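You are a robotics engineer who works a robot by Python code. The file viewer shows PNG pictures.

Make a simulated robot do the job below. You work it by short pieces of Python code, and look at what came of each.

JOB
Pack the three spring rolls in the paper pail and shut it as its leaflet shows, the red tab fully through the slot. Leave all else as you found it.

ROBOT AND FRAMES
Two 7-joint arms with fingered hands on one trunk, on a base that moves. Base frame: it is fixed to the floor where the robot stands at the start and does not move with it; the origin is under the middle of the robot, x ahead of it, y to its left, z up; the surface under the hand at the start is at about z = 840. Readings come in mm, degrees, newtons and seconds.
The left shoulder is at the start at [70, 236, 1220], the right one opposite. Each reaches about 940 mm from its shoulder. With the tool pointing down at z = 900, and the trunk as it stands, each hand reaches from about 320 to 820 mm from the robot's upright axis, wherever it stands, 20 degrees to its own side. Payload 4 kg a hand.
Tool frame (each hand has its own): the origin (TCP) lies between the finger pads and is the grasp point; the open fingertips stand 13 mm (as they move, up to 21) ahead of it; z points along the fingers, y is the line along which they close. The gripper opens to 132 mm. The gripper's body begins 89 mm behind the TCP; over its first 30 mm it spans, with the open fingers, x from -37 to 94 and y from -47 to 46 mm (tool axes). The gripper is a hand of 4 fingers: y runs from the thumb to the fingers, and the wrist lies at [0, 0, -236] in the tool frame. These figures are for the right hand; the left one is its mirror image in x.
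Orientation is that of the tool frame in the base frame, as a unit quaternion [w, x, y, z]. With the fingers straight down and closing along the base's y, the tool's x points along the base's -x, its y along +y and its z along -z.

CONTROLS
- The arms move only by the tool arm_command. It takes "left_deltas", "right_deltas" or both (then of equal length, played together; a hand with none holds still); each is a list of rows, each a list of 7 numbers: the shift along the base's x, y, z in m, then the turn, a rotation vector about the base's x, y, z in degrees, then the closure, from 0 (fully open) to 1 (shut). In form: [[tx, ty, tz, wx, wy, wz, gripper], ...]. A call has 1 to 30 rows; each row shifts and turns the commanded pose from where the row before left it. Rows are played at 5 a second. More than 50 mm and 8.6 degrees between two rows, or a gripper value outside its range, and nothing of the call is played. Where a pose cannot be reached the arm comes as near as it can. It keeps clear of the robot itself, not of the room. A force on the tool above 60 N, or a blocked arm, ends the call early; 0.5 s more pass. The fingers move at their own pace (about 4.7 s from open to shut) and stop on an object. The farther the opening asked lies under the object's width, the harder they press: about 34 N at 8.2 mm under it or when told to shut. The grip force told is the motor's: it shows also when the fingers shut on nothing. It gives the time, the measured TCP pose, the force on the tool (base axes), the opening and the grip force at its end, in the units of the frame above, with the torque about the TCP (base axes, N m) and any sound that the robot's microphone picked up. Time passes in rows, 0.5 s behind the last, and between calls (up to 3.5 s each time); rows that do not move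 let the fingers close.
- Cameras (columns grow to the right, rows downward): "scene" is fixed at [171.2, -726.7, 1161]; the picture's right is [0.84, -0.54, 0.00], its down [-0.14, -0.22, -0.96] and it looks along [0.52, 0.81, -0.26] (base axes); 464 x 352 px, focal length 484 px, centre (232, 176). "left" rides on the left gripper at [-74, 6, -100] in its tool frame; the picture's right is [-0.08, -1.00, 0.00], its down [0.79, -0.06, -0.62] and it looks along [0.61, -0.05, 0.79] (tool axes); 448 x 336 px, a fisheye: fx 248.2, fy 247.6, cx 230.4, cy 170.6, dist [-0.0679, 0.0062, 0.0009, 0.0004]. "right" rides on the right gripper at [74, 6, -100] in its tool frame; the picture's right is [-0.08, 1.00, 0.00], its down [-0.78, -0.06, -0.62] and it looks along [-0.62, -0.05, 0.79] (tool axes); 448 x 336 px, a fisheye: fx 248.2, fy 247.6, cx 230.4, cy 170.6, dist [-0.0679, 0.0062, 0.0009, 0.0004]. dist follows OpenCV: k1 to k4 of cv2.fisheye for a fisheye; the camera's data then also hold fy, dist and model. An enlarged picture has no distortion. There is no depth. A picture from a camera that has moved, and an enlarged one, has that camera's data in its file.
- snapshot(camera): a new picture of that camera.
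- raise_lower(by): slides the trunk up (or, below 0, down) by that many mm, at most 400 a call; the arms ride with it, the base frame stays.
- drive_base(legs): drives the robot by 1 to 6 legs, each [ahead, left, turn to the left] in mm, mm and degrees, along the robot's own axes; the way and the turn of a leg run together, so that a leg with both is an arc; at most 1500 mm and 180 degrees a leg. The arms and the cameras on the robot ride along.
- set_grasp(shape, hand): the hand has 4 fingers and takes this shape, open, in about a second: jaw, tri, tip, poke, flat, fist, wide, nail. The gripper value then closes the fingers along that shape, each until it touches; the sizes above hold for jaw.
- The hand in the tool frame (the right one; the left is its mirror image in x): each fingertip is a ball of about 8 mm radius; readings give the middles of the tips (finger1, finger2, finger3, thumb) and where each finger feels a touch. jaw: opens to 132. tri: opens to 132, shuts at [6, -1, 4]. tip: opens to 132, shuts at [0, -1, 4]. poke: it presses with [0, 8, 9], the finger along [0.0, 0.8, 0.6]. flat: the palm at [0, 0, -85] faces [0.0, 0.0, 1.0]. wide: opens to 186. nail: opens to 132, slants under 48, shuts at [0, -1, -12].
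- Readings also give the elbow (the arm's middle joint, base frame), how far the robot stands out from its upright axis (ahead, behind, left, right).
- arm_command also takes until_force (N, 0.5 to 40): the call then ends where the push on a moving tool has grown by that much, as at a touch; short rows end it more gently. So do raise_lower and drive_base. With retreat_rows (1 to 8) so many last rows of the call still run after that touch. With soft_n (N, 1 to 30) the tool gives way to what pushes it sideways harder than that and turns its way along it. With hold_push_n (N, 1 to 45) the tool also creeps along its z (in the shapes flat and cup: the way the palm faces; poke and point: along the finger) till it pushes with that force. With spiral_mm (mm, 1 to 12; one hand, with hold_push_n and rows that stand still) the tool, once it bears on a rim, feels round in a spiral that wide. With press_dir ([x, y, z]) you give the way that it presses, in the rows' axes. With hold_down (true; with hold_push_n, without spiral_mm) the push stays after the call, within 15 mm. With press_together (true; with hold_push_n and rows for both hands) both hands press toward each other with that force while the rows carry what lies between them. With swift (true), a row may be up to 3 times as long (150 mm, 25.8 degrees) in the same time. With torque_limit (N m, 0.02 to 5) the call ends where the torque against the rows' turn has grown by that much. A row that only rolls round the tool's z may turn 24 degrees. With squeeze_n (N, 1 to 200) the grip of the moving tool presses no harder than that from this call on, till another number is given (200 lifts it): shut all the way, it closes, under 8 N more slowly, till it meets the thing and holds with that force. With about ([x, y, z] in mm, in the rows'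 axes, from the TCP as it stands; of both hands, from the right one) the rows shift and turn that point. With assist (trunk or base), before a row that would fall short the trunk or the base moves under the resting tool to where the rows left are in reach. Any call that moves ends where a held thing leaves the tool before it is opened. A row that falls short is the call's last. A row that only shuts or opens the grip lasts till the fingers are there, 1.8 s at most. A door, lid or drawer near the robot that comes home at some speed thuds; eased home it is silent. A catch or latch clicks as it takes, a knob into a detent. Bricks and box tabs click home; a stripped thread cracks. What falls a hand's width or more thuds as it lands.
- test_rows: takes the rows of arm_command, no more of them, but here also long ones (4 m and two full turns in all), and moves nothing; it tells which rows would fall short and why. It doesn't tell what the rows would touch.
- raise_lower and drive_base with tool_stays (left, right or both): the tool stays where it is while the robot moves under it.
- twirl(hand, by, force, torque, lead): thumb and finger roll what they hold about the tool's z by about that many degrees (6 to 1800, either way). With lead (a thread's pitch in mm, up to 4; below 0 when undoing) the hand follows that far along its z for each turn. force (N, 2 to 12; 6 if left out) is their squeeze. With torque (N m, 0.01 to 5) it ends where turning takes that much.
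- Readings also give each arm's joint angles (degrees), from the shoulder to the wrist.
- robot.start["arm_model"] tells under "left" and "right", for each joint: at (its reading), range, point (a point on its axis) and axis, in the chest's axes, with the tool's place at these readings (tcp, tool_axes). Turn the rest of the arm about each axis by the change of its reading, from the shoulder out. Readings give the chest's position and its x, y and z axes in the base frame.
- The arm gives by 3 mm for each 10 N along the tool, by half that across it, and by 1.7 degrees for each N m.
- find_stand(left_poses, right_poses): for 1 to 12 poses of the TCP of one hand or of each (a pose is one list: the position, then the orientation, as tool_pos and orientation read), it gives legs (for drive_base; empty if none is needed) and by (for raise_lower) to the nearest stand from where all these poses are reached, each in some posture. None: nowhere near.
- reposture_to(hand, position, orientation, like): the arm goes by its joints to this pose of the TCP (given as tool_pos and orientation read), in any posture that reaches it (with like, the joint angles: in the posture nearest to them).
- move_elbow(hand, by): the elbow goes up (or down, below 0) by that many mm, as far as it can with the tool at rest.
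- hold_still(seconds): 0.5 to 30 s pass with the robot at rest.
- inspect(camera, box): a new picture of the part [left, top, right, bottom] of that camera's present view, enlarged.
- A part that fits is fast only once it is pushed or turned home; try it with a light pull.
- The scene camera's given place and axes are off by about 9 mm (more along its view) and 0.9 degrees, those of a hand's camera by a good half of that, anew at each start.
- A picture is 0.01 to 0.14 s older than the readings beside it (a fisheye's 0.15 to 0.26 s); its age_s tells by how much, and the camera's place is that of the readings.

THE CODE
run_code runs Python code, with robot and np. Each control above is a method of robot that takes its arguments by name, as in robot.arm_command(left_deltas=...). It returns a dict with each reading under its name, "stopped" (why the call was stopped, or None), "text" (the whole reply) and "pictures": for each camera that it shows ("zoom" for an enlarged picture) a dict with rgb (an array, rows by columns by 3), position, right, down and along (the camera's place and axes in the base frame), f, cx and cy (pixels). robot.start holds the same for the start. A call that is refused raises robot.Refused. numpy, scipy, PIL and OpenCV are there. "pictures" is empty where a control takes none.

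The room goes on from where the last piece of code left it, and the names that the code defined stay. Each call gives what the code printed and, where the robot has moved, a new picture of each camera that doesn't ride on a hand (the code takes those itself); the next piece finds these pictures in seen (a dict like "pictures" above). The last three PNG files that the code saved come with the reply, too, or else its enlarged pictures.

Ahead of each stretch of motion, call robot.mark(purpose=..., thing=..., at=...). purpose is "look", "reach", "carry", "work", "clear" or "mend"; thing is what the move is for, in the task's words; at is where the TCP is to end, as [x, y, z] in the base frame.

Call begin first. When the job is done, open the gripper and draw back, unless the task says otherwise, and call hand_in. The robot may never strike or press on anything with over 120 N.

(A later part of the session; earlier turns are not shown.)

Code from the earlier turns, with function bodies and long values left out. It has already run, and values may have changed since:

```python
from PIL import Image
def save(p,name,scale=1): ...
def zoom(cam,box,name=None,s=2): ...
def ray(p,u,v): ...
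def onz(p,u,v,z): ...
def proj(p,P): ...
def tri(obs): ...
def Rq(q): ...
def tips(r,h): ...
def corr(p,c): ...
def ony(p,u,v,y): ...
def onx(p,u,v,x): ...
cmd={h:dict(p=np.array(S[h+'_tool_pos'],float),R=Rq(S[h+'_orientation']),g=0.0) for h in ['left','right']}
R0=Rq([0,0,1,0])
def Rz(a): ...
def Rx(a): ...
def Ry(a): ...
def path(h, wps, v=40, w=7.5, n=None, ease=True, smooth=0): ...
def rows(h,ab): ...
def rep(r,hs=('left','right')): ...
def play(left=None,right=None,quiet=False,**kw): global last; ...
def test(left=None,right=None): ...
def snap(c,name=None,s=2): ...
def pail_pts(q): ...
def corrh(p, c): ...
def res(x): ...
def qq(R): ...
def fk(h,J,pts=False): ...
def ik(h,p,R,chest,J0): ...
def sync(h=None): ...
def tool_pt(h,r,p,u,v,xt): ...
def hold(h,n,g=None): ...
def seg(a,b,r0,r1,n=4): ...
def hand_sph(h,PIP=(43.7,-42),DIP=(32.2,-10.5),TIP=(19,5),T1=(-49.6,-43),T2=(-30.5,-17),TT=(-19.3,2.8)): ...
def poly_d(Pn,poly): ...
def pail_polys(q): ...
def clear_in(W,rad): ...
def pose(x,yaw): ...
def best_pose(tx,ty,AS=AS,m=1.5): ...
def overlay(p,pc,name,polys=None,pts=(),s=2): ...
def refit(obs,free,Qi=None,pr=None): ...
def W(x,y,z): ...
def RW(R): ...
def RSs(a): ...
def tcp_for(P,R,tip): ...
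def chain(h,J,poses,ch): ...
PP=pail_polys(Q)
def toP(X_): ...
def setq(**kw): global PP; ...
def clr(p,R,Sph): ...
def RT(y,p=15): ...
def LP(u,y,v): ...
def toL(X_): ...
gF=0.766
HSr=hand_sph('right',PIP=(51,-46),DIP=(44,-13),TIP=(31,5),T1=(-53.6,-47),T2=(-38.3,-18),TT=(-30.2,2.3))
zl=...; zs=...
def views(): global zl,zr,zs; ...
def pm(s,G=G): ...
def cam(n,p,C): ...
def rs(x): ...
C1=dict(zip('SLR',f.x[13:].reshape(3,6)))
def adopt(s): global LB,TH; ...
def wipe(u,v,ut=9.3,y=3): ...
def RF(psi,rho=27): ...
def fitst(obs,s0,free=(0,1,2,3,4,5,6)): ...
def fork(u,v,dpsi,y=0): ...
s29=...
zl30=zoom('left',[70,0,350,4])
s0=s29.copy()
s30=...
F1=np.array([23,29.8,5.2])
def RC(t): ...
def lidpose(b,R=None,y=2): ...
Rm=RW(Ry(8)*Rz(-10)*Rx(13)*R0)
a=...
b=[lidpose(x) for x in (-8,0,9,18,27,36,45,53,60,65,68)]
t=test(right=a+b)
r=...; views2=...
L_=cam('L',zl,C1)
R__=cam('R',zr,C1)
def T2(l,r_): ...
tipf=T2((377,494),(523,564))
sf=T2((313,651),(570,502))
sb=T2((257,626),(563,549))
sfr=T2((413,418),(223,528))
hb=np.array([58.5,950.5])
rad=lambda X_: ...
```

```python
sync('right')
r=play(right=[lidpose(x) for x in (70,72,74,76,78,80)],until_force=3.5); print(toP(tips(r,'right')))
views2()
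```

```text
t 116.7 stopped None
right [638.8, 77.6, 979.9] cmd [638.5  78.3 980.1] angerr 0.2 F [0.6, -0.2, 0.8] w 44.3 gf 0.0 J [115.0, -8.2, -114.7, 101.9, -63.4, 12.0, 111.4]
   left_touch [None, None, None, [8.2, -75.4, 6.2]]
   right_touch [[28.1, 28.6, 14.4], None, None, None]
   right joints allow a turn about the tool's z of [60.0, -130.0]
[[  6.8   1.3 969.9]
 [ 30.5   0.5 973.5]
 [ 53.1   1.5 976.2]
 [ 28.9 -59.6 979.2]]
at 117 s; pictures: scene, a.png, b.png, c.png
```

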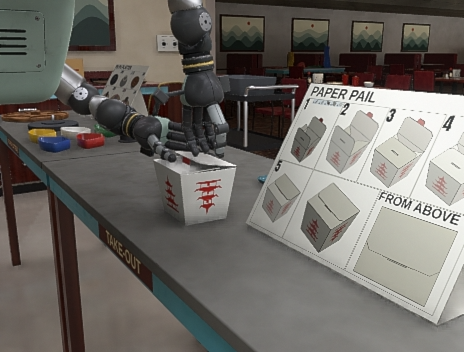

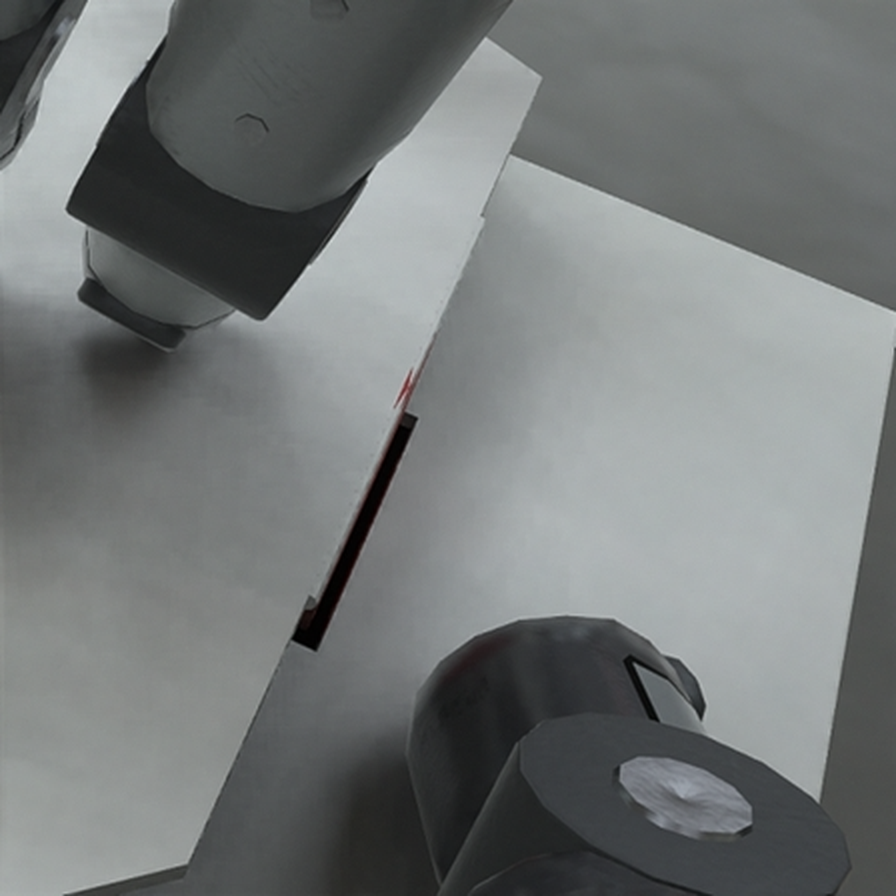

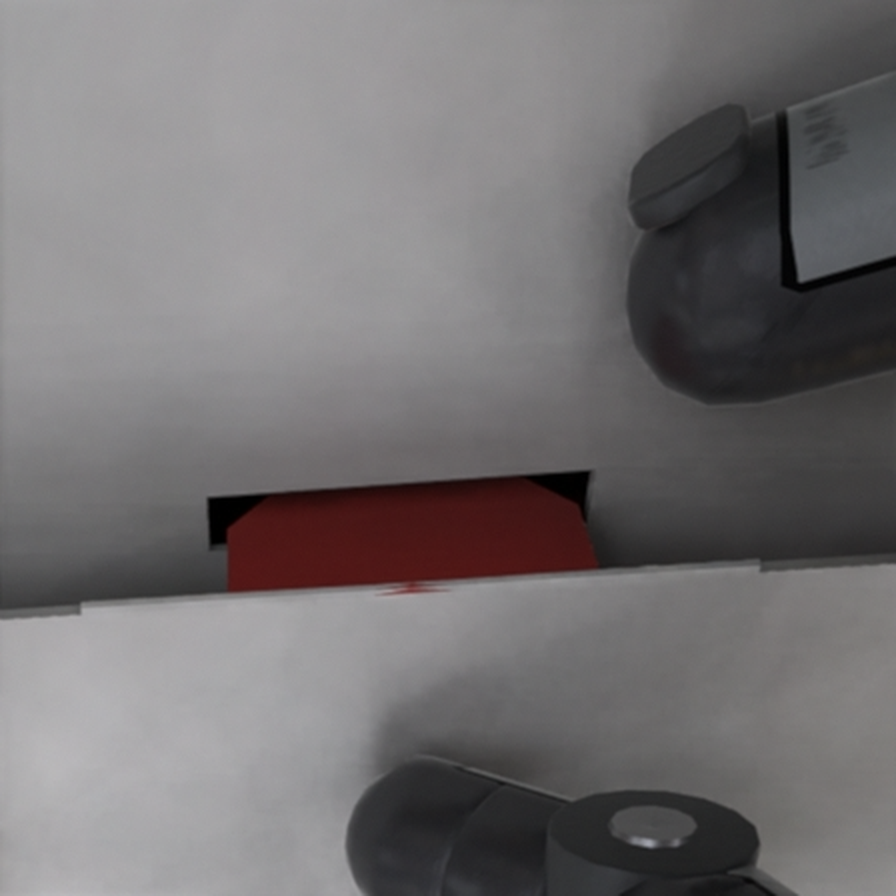

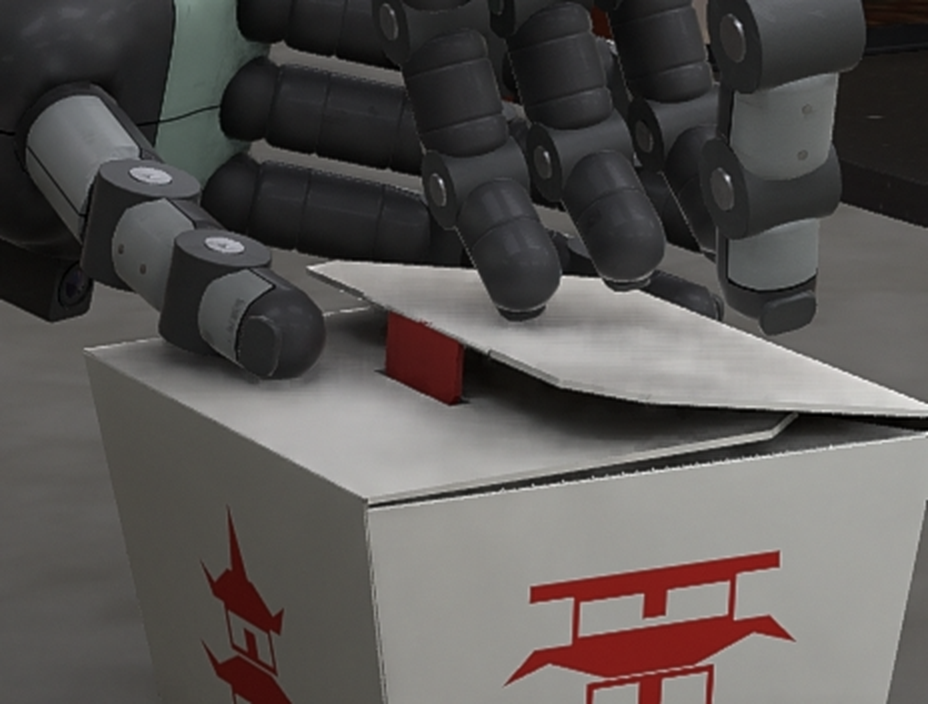

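```python
sync('right');p0=cmd['right']['p'];Rr=cmd['right']['R']
r=play(right=[(p0+[-0.25*min(i,6),0,-1.5*i],Rr,gF) for i in range(1,11)],until_force=7); print(toP(tips(r,'right')));print(r['text'][-900:])
views2()
```

```text
t 119.4 stopped stopped in row 10 (right hand): the force on the tool changed by as much as was asked; the commanded pose now lies on the row's line, as far along as the tool got
right [638.0, 81.3, 968.9] cmd [638.   81.3 968.9] angerr 0.0 F [-0.5, -0.3, -0.4] w 44.6 gf 0.0 J [114.1, -8.5, -115.6, 101.7, -62.2, 11.1, 111.6]
   left_touch [None, None, None, [9.0, -77.0, 5.4]]
   right joints allow a turn about the tool's z of [60.0, -130.0]
   heard click
   stopped in row 10 (right hand) the force on the tool changed by as much as was asked; the commanded pose now lies on the row's line, as far along as the tool got
[[  5.8   5.  959.2]
 [ 29.5   4.3 962.7]
 [ 52.1   5.2 965.4]
 [ 28.  -56.  967.9]]
os: [638.0, 81.3, 968.9]
right_orientation: [0.069, 0.026, 0.997, -0.024]
right_force: [-0.5, -0.3, -0.4]
right_ft_torque: [0.06, -0.01, 0.04]
right_gripper_width: 44.6
right_finger_force: 0.0
right_shape: wide
right_fingertips: [[23.5, 29.7, 5.2], [-0.5, 29.0, 5.0], [-23.3, 30.0, 5.5], [0.1, -31.4, 2.4]]
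right_joint angles: [114.1, -8.5, -115.6, 101.7, -62.2, 11.1, 111.6]
right_elbow: [586.1, -158.4, 1417.0]
right joints allow a turn about the tool's z of: [60.0, -130.0]
trunk travel left (down, up): [-769.0, 171.0]
robot x, y, heading: [198.4, -3.0, -0.2]
stands out: [526.0, 288.0, 648.0, 298.0]
chest position: [204.5, 2.3, 1290.6]
chest axes: [[1.0, -0.003, -0.0027], [0.003, 1.0, -0.0021], [0.0027, 0.0021, 1.0]]
heard: click
stopped in row 10 (right hand): the force on the tool changed by as much as was asked; the commanded pose now lies on the row's line, as far along as the tool got
at 119 s; pictures: scene, a.png, b.png, c.png
```

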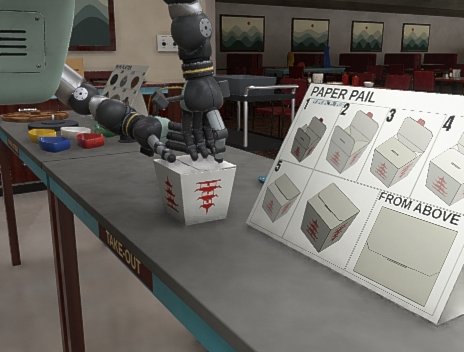

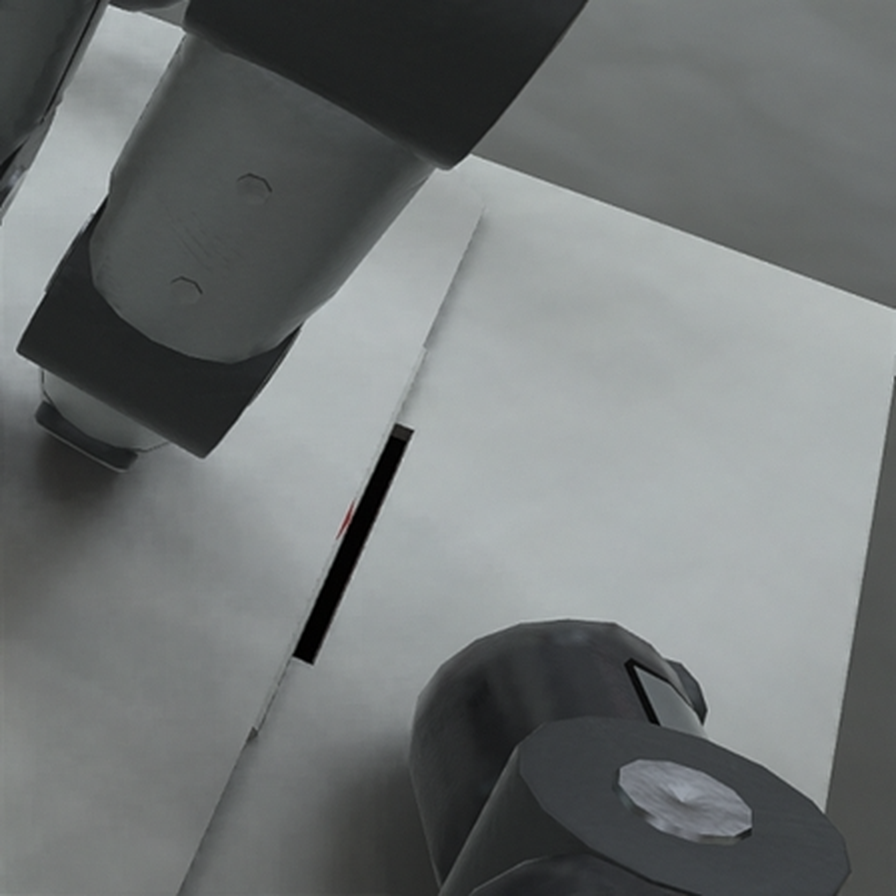

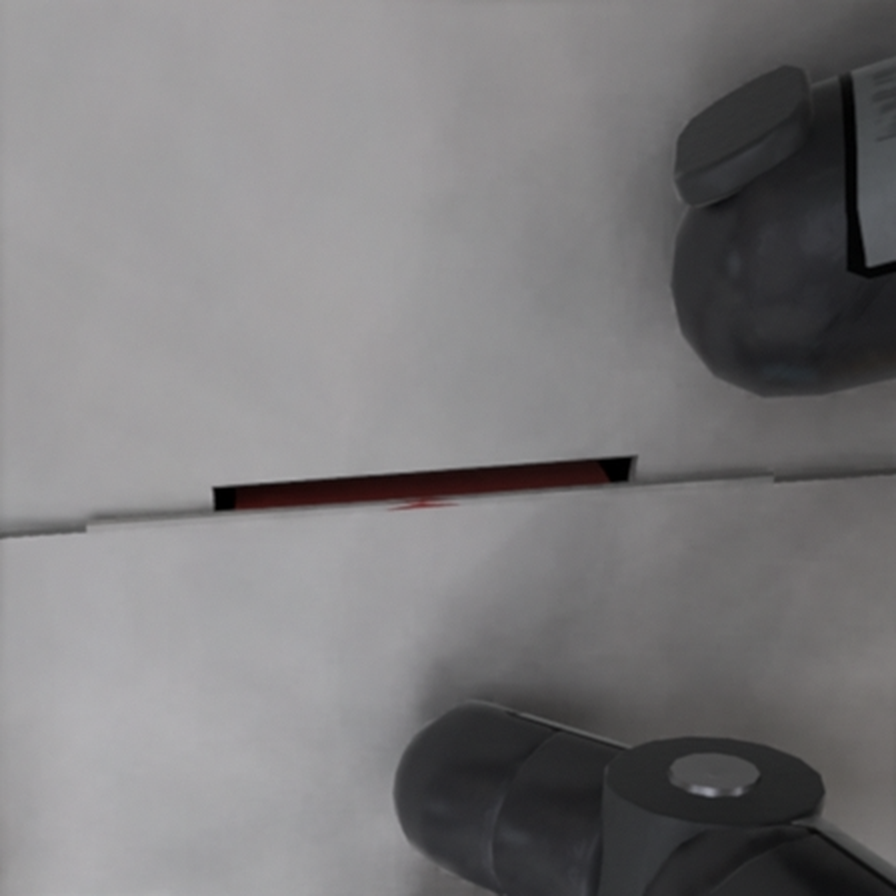

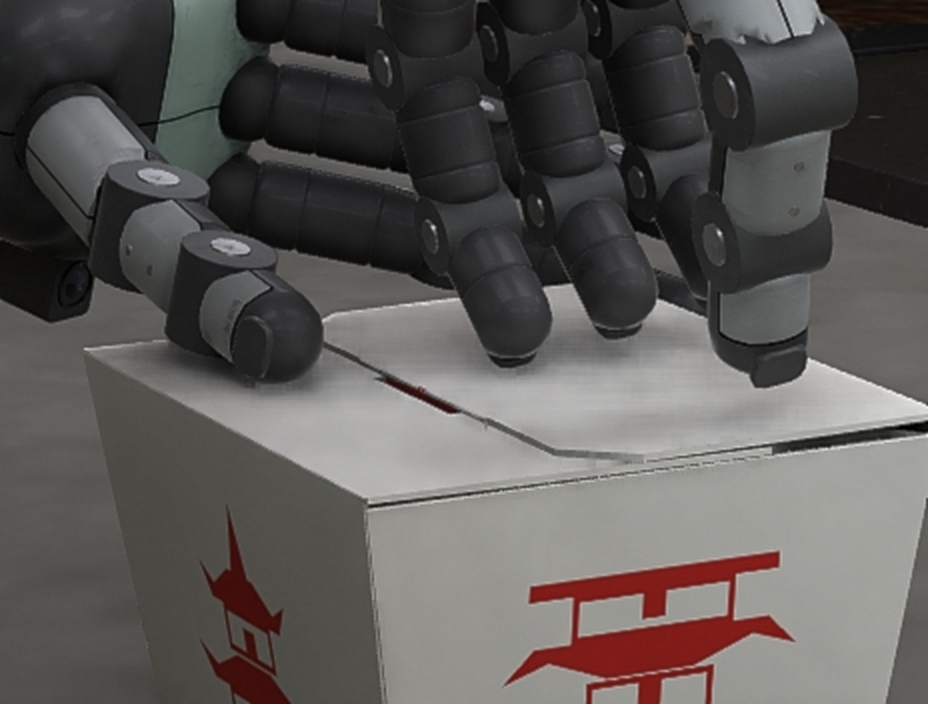

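```python
sync()
pl_=cmd['left']['p'];pr_=cmd['right']['p']
aL=path('left',[(pl_+[0,3,22],None,0),(pl_+[-25,130,65],None,0)],v=22,smooth=0.5)
aR=path('right',[(pr_+[0,0,45],None,0.66),([565,-100,1110],R0,0.0)],v=22,smooth=0.8)
t=test(aL,aR)
if t.startswith('every'):
    robot.mark(purpose='clear',thing='shut paper pail',at=[565,-100,1110])
    r=play(aL,aR)
    r=robot.hold_still(seconds=2);last=r;rep(r)
    z=zoom('scene',[140,140,260,230],'a.png');snap('left','b.png');z=zoom('left',[180,60,360,200],'c.png')
```

```text
every row is in reach
left fingertips at the last pose, as now bent (base frame): [[690.0, 325.0, 1042.0], [687.0, 330.0, 1020.0], [684.0, 335.0, 998.0], [552.0, 263.0, 1021.0]]
right fingertips at the last pose, as now bent (base frame): [[542.0, -71.0, 1105.0], [565.0, -72.0, 1105.0], [588.0, -71.0, 1105.0], [565.0, -132.0, 1107.0]]
t 122.6 stopped None
left [618.5, 300.3, 1021.6] cmd [ 619.3  301.7 1022.2] angerr 0.2 F [0.1, -0.2, -1.3] w 131.4 gf 0.1 J [47.9, 100.9, -89.9, 118.5, 7.5, 42.1, 148.4]
right [564.7, -101.5, 1108.8] cmd [ 565. -100. 1110.] angerr 0.6 F [-0.3, -0.1, -0.5] w 97.3 gf 0.2 J [131.1, 29.5, -106.4, 133.8, -68.7, 28.4, 104.2]
   left joints allow a turn about the tool's z of [320.0, -20.0]
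   right joints allow a turn about the tool's z of [70.0, -280.0]
t 124.8 stopped None
left [618.4, 300.1, 1021.6] cmd [ 619.3  301.7 1022.2] angerr 0.2 F [-0.5, 0.4, -0.3] w 131.4 gf 0.0 J [47.9, 100.9, -89.9, 118.5, 7.5, 42.0, 148.4]
right [565.2, -101.4, 1109.3] cmd [ 565. -100. 1110.] angerr 0.5 F [-0.2, -0.6, -0.6] w 184.6 gf 0.0 J [131.1, 29.4, -106.4, 133.7, -68.8, 28.6, 104.1]
   left_mean force [0.08, -0.07, -0.15]
   right_mean force [-0.03, 0.09, -0.09]
at 125 s; pictures: scene, a.png, b.png, c.png
```

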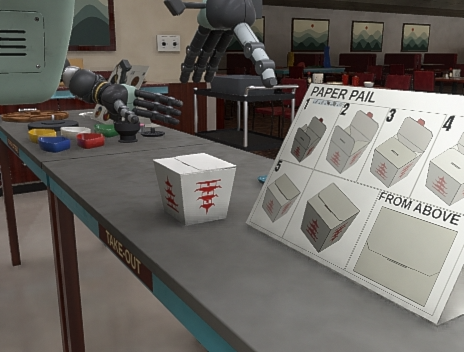

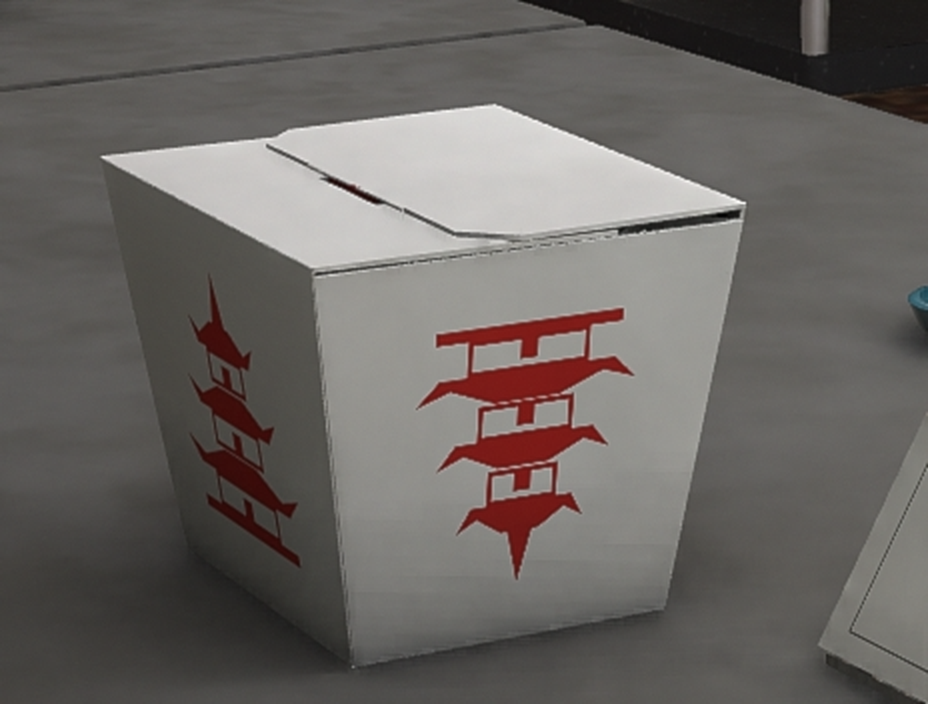

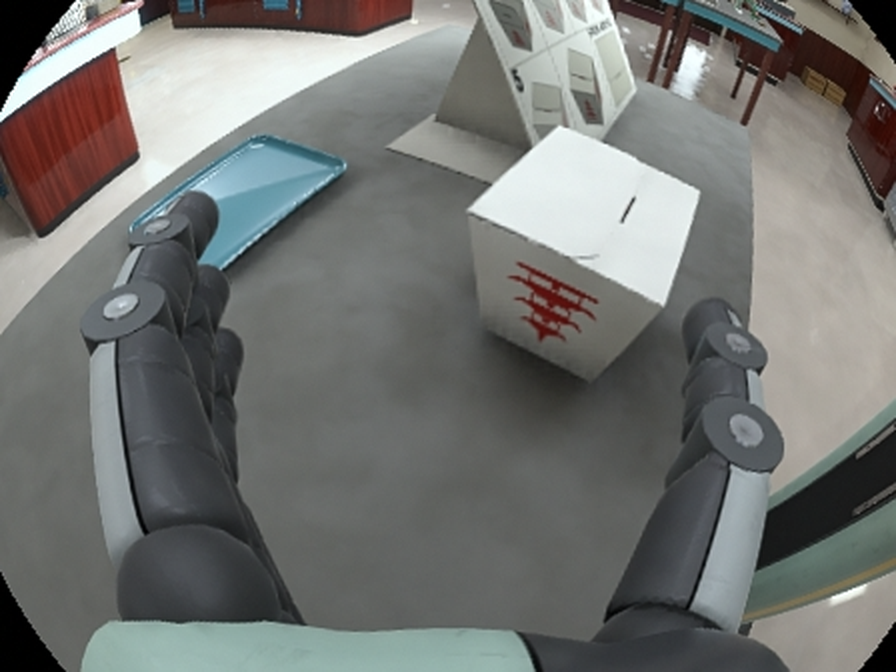

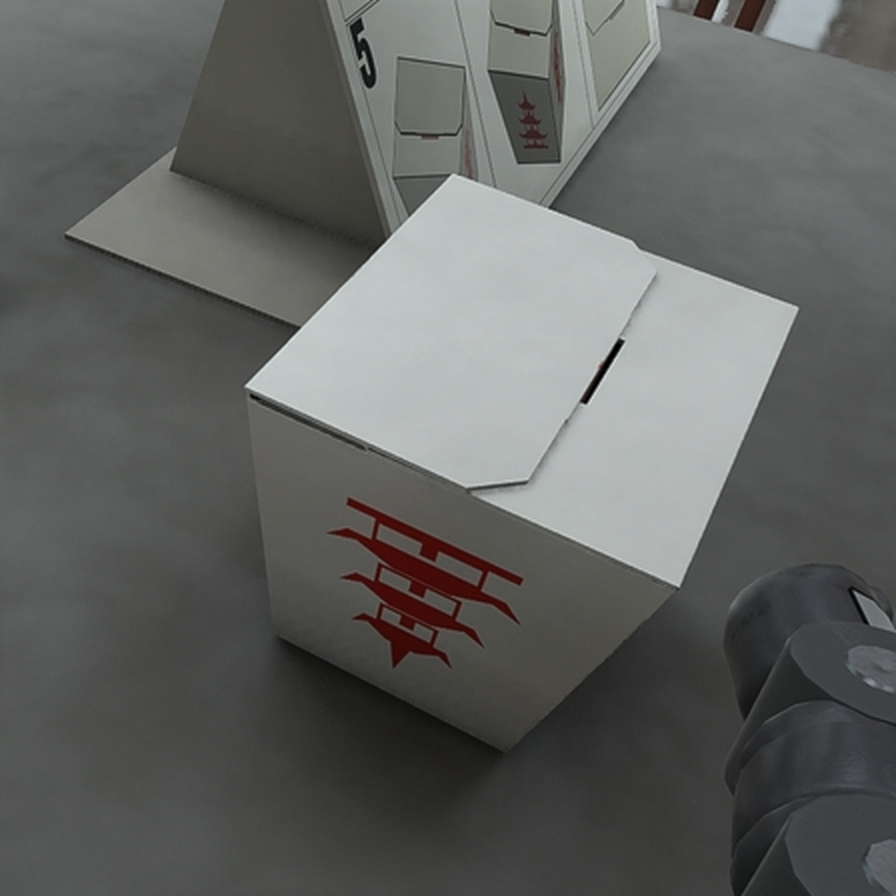

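Request:
hand_in()

```text
Handed in.
```

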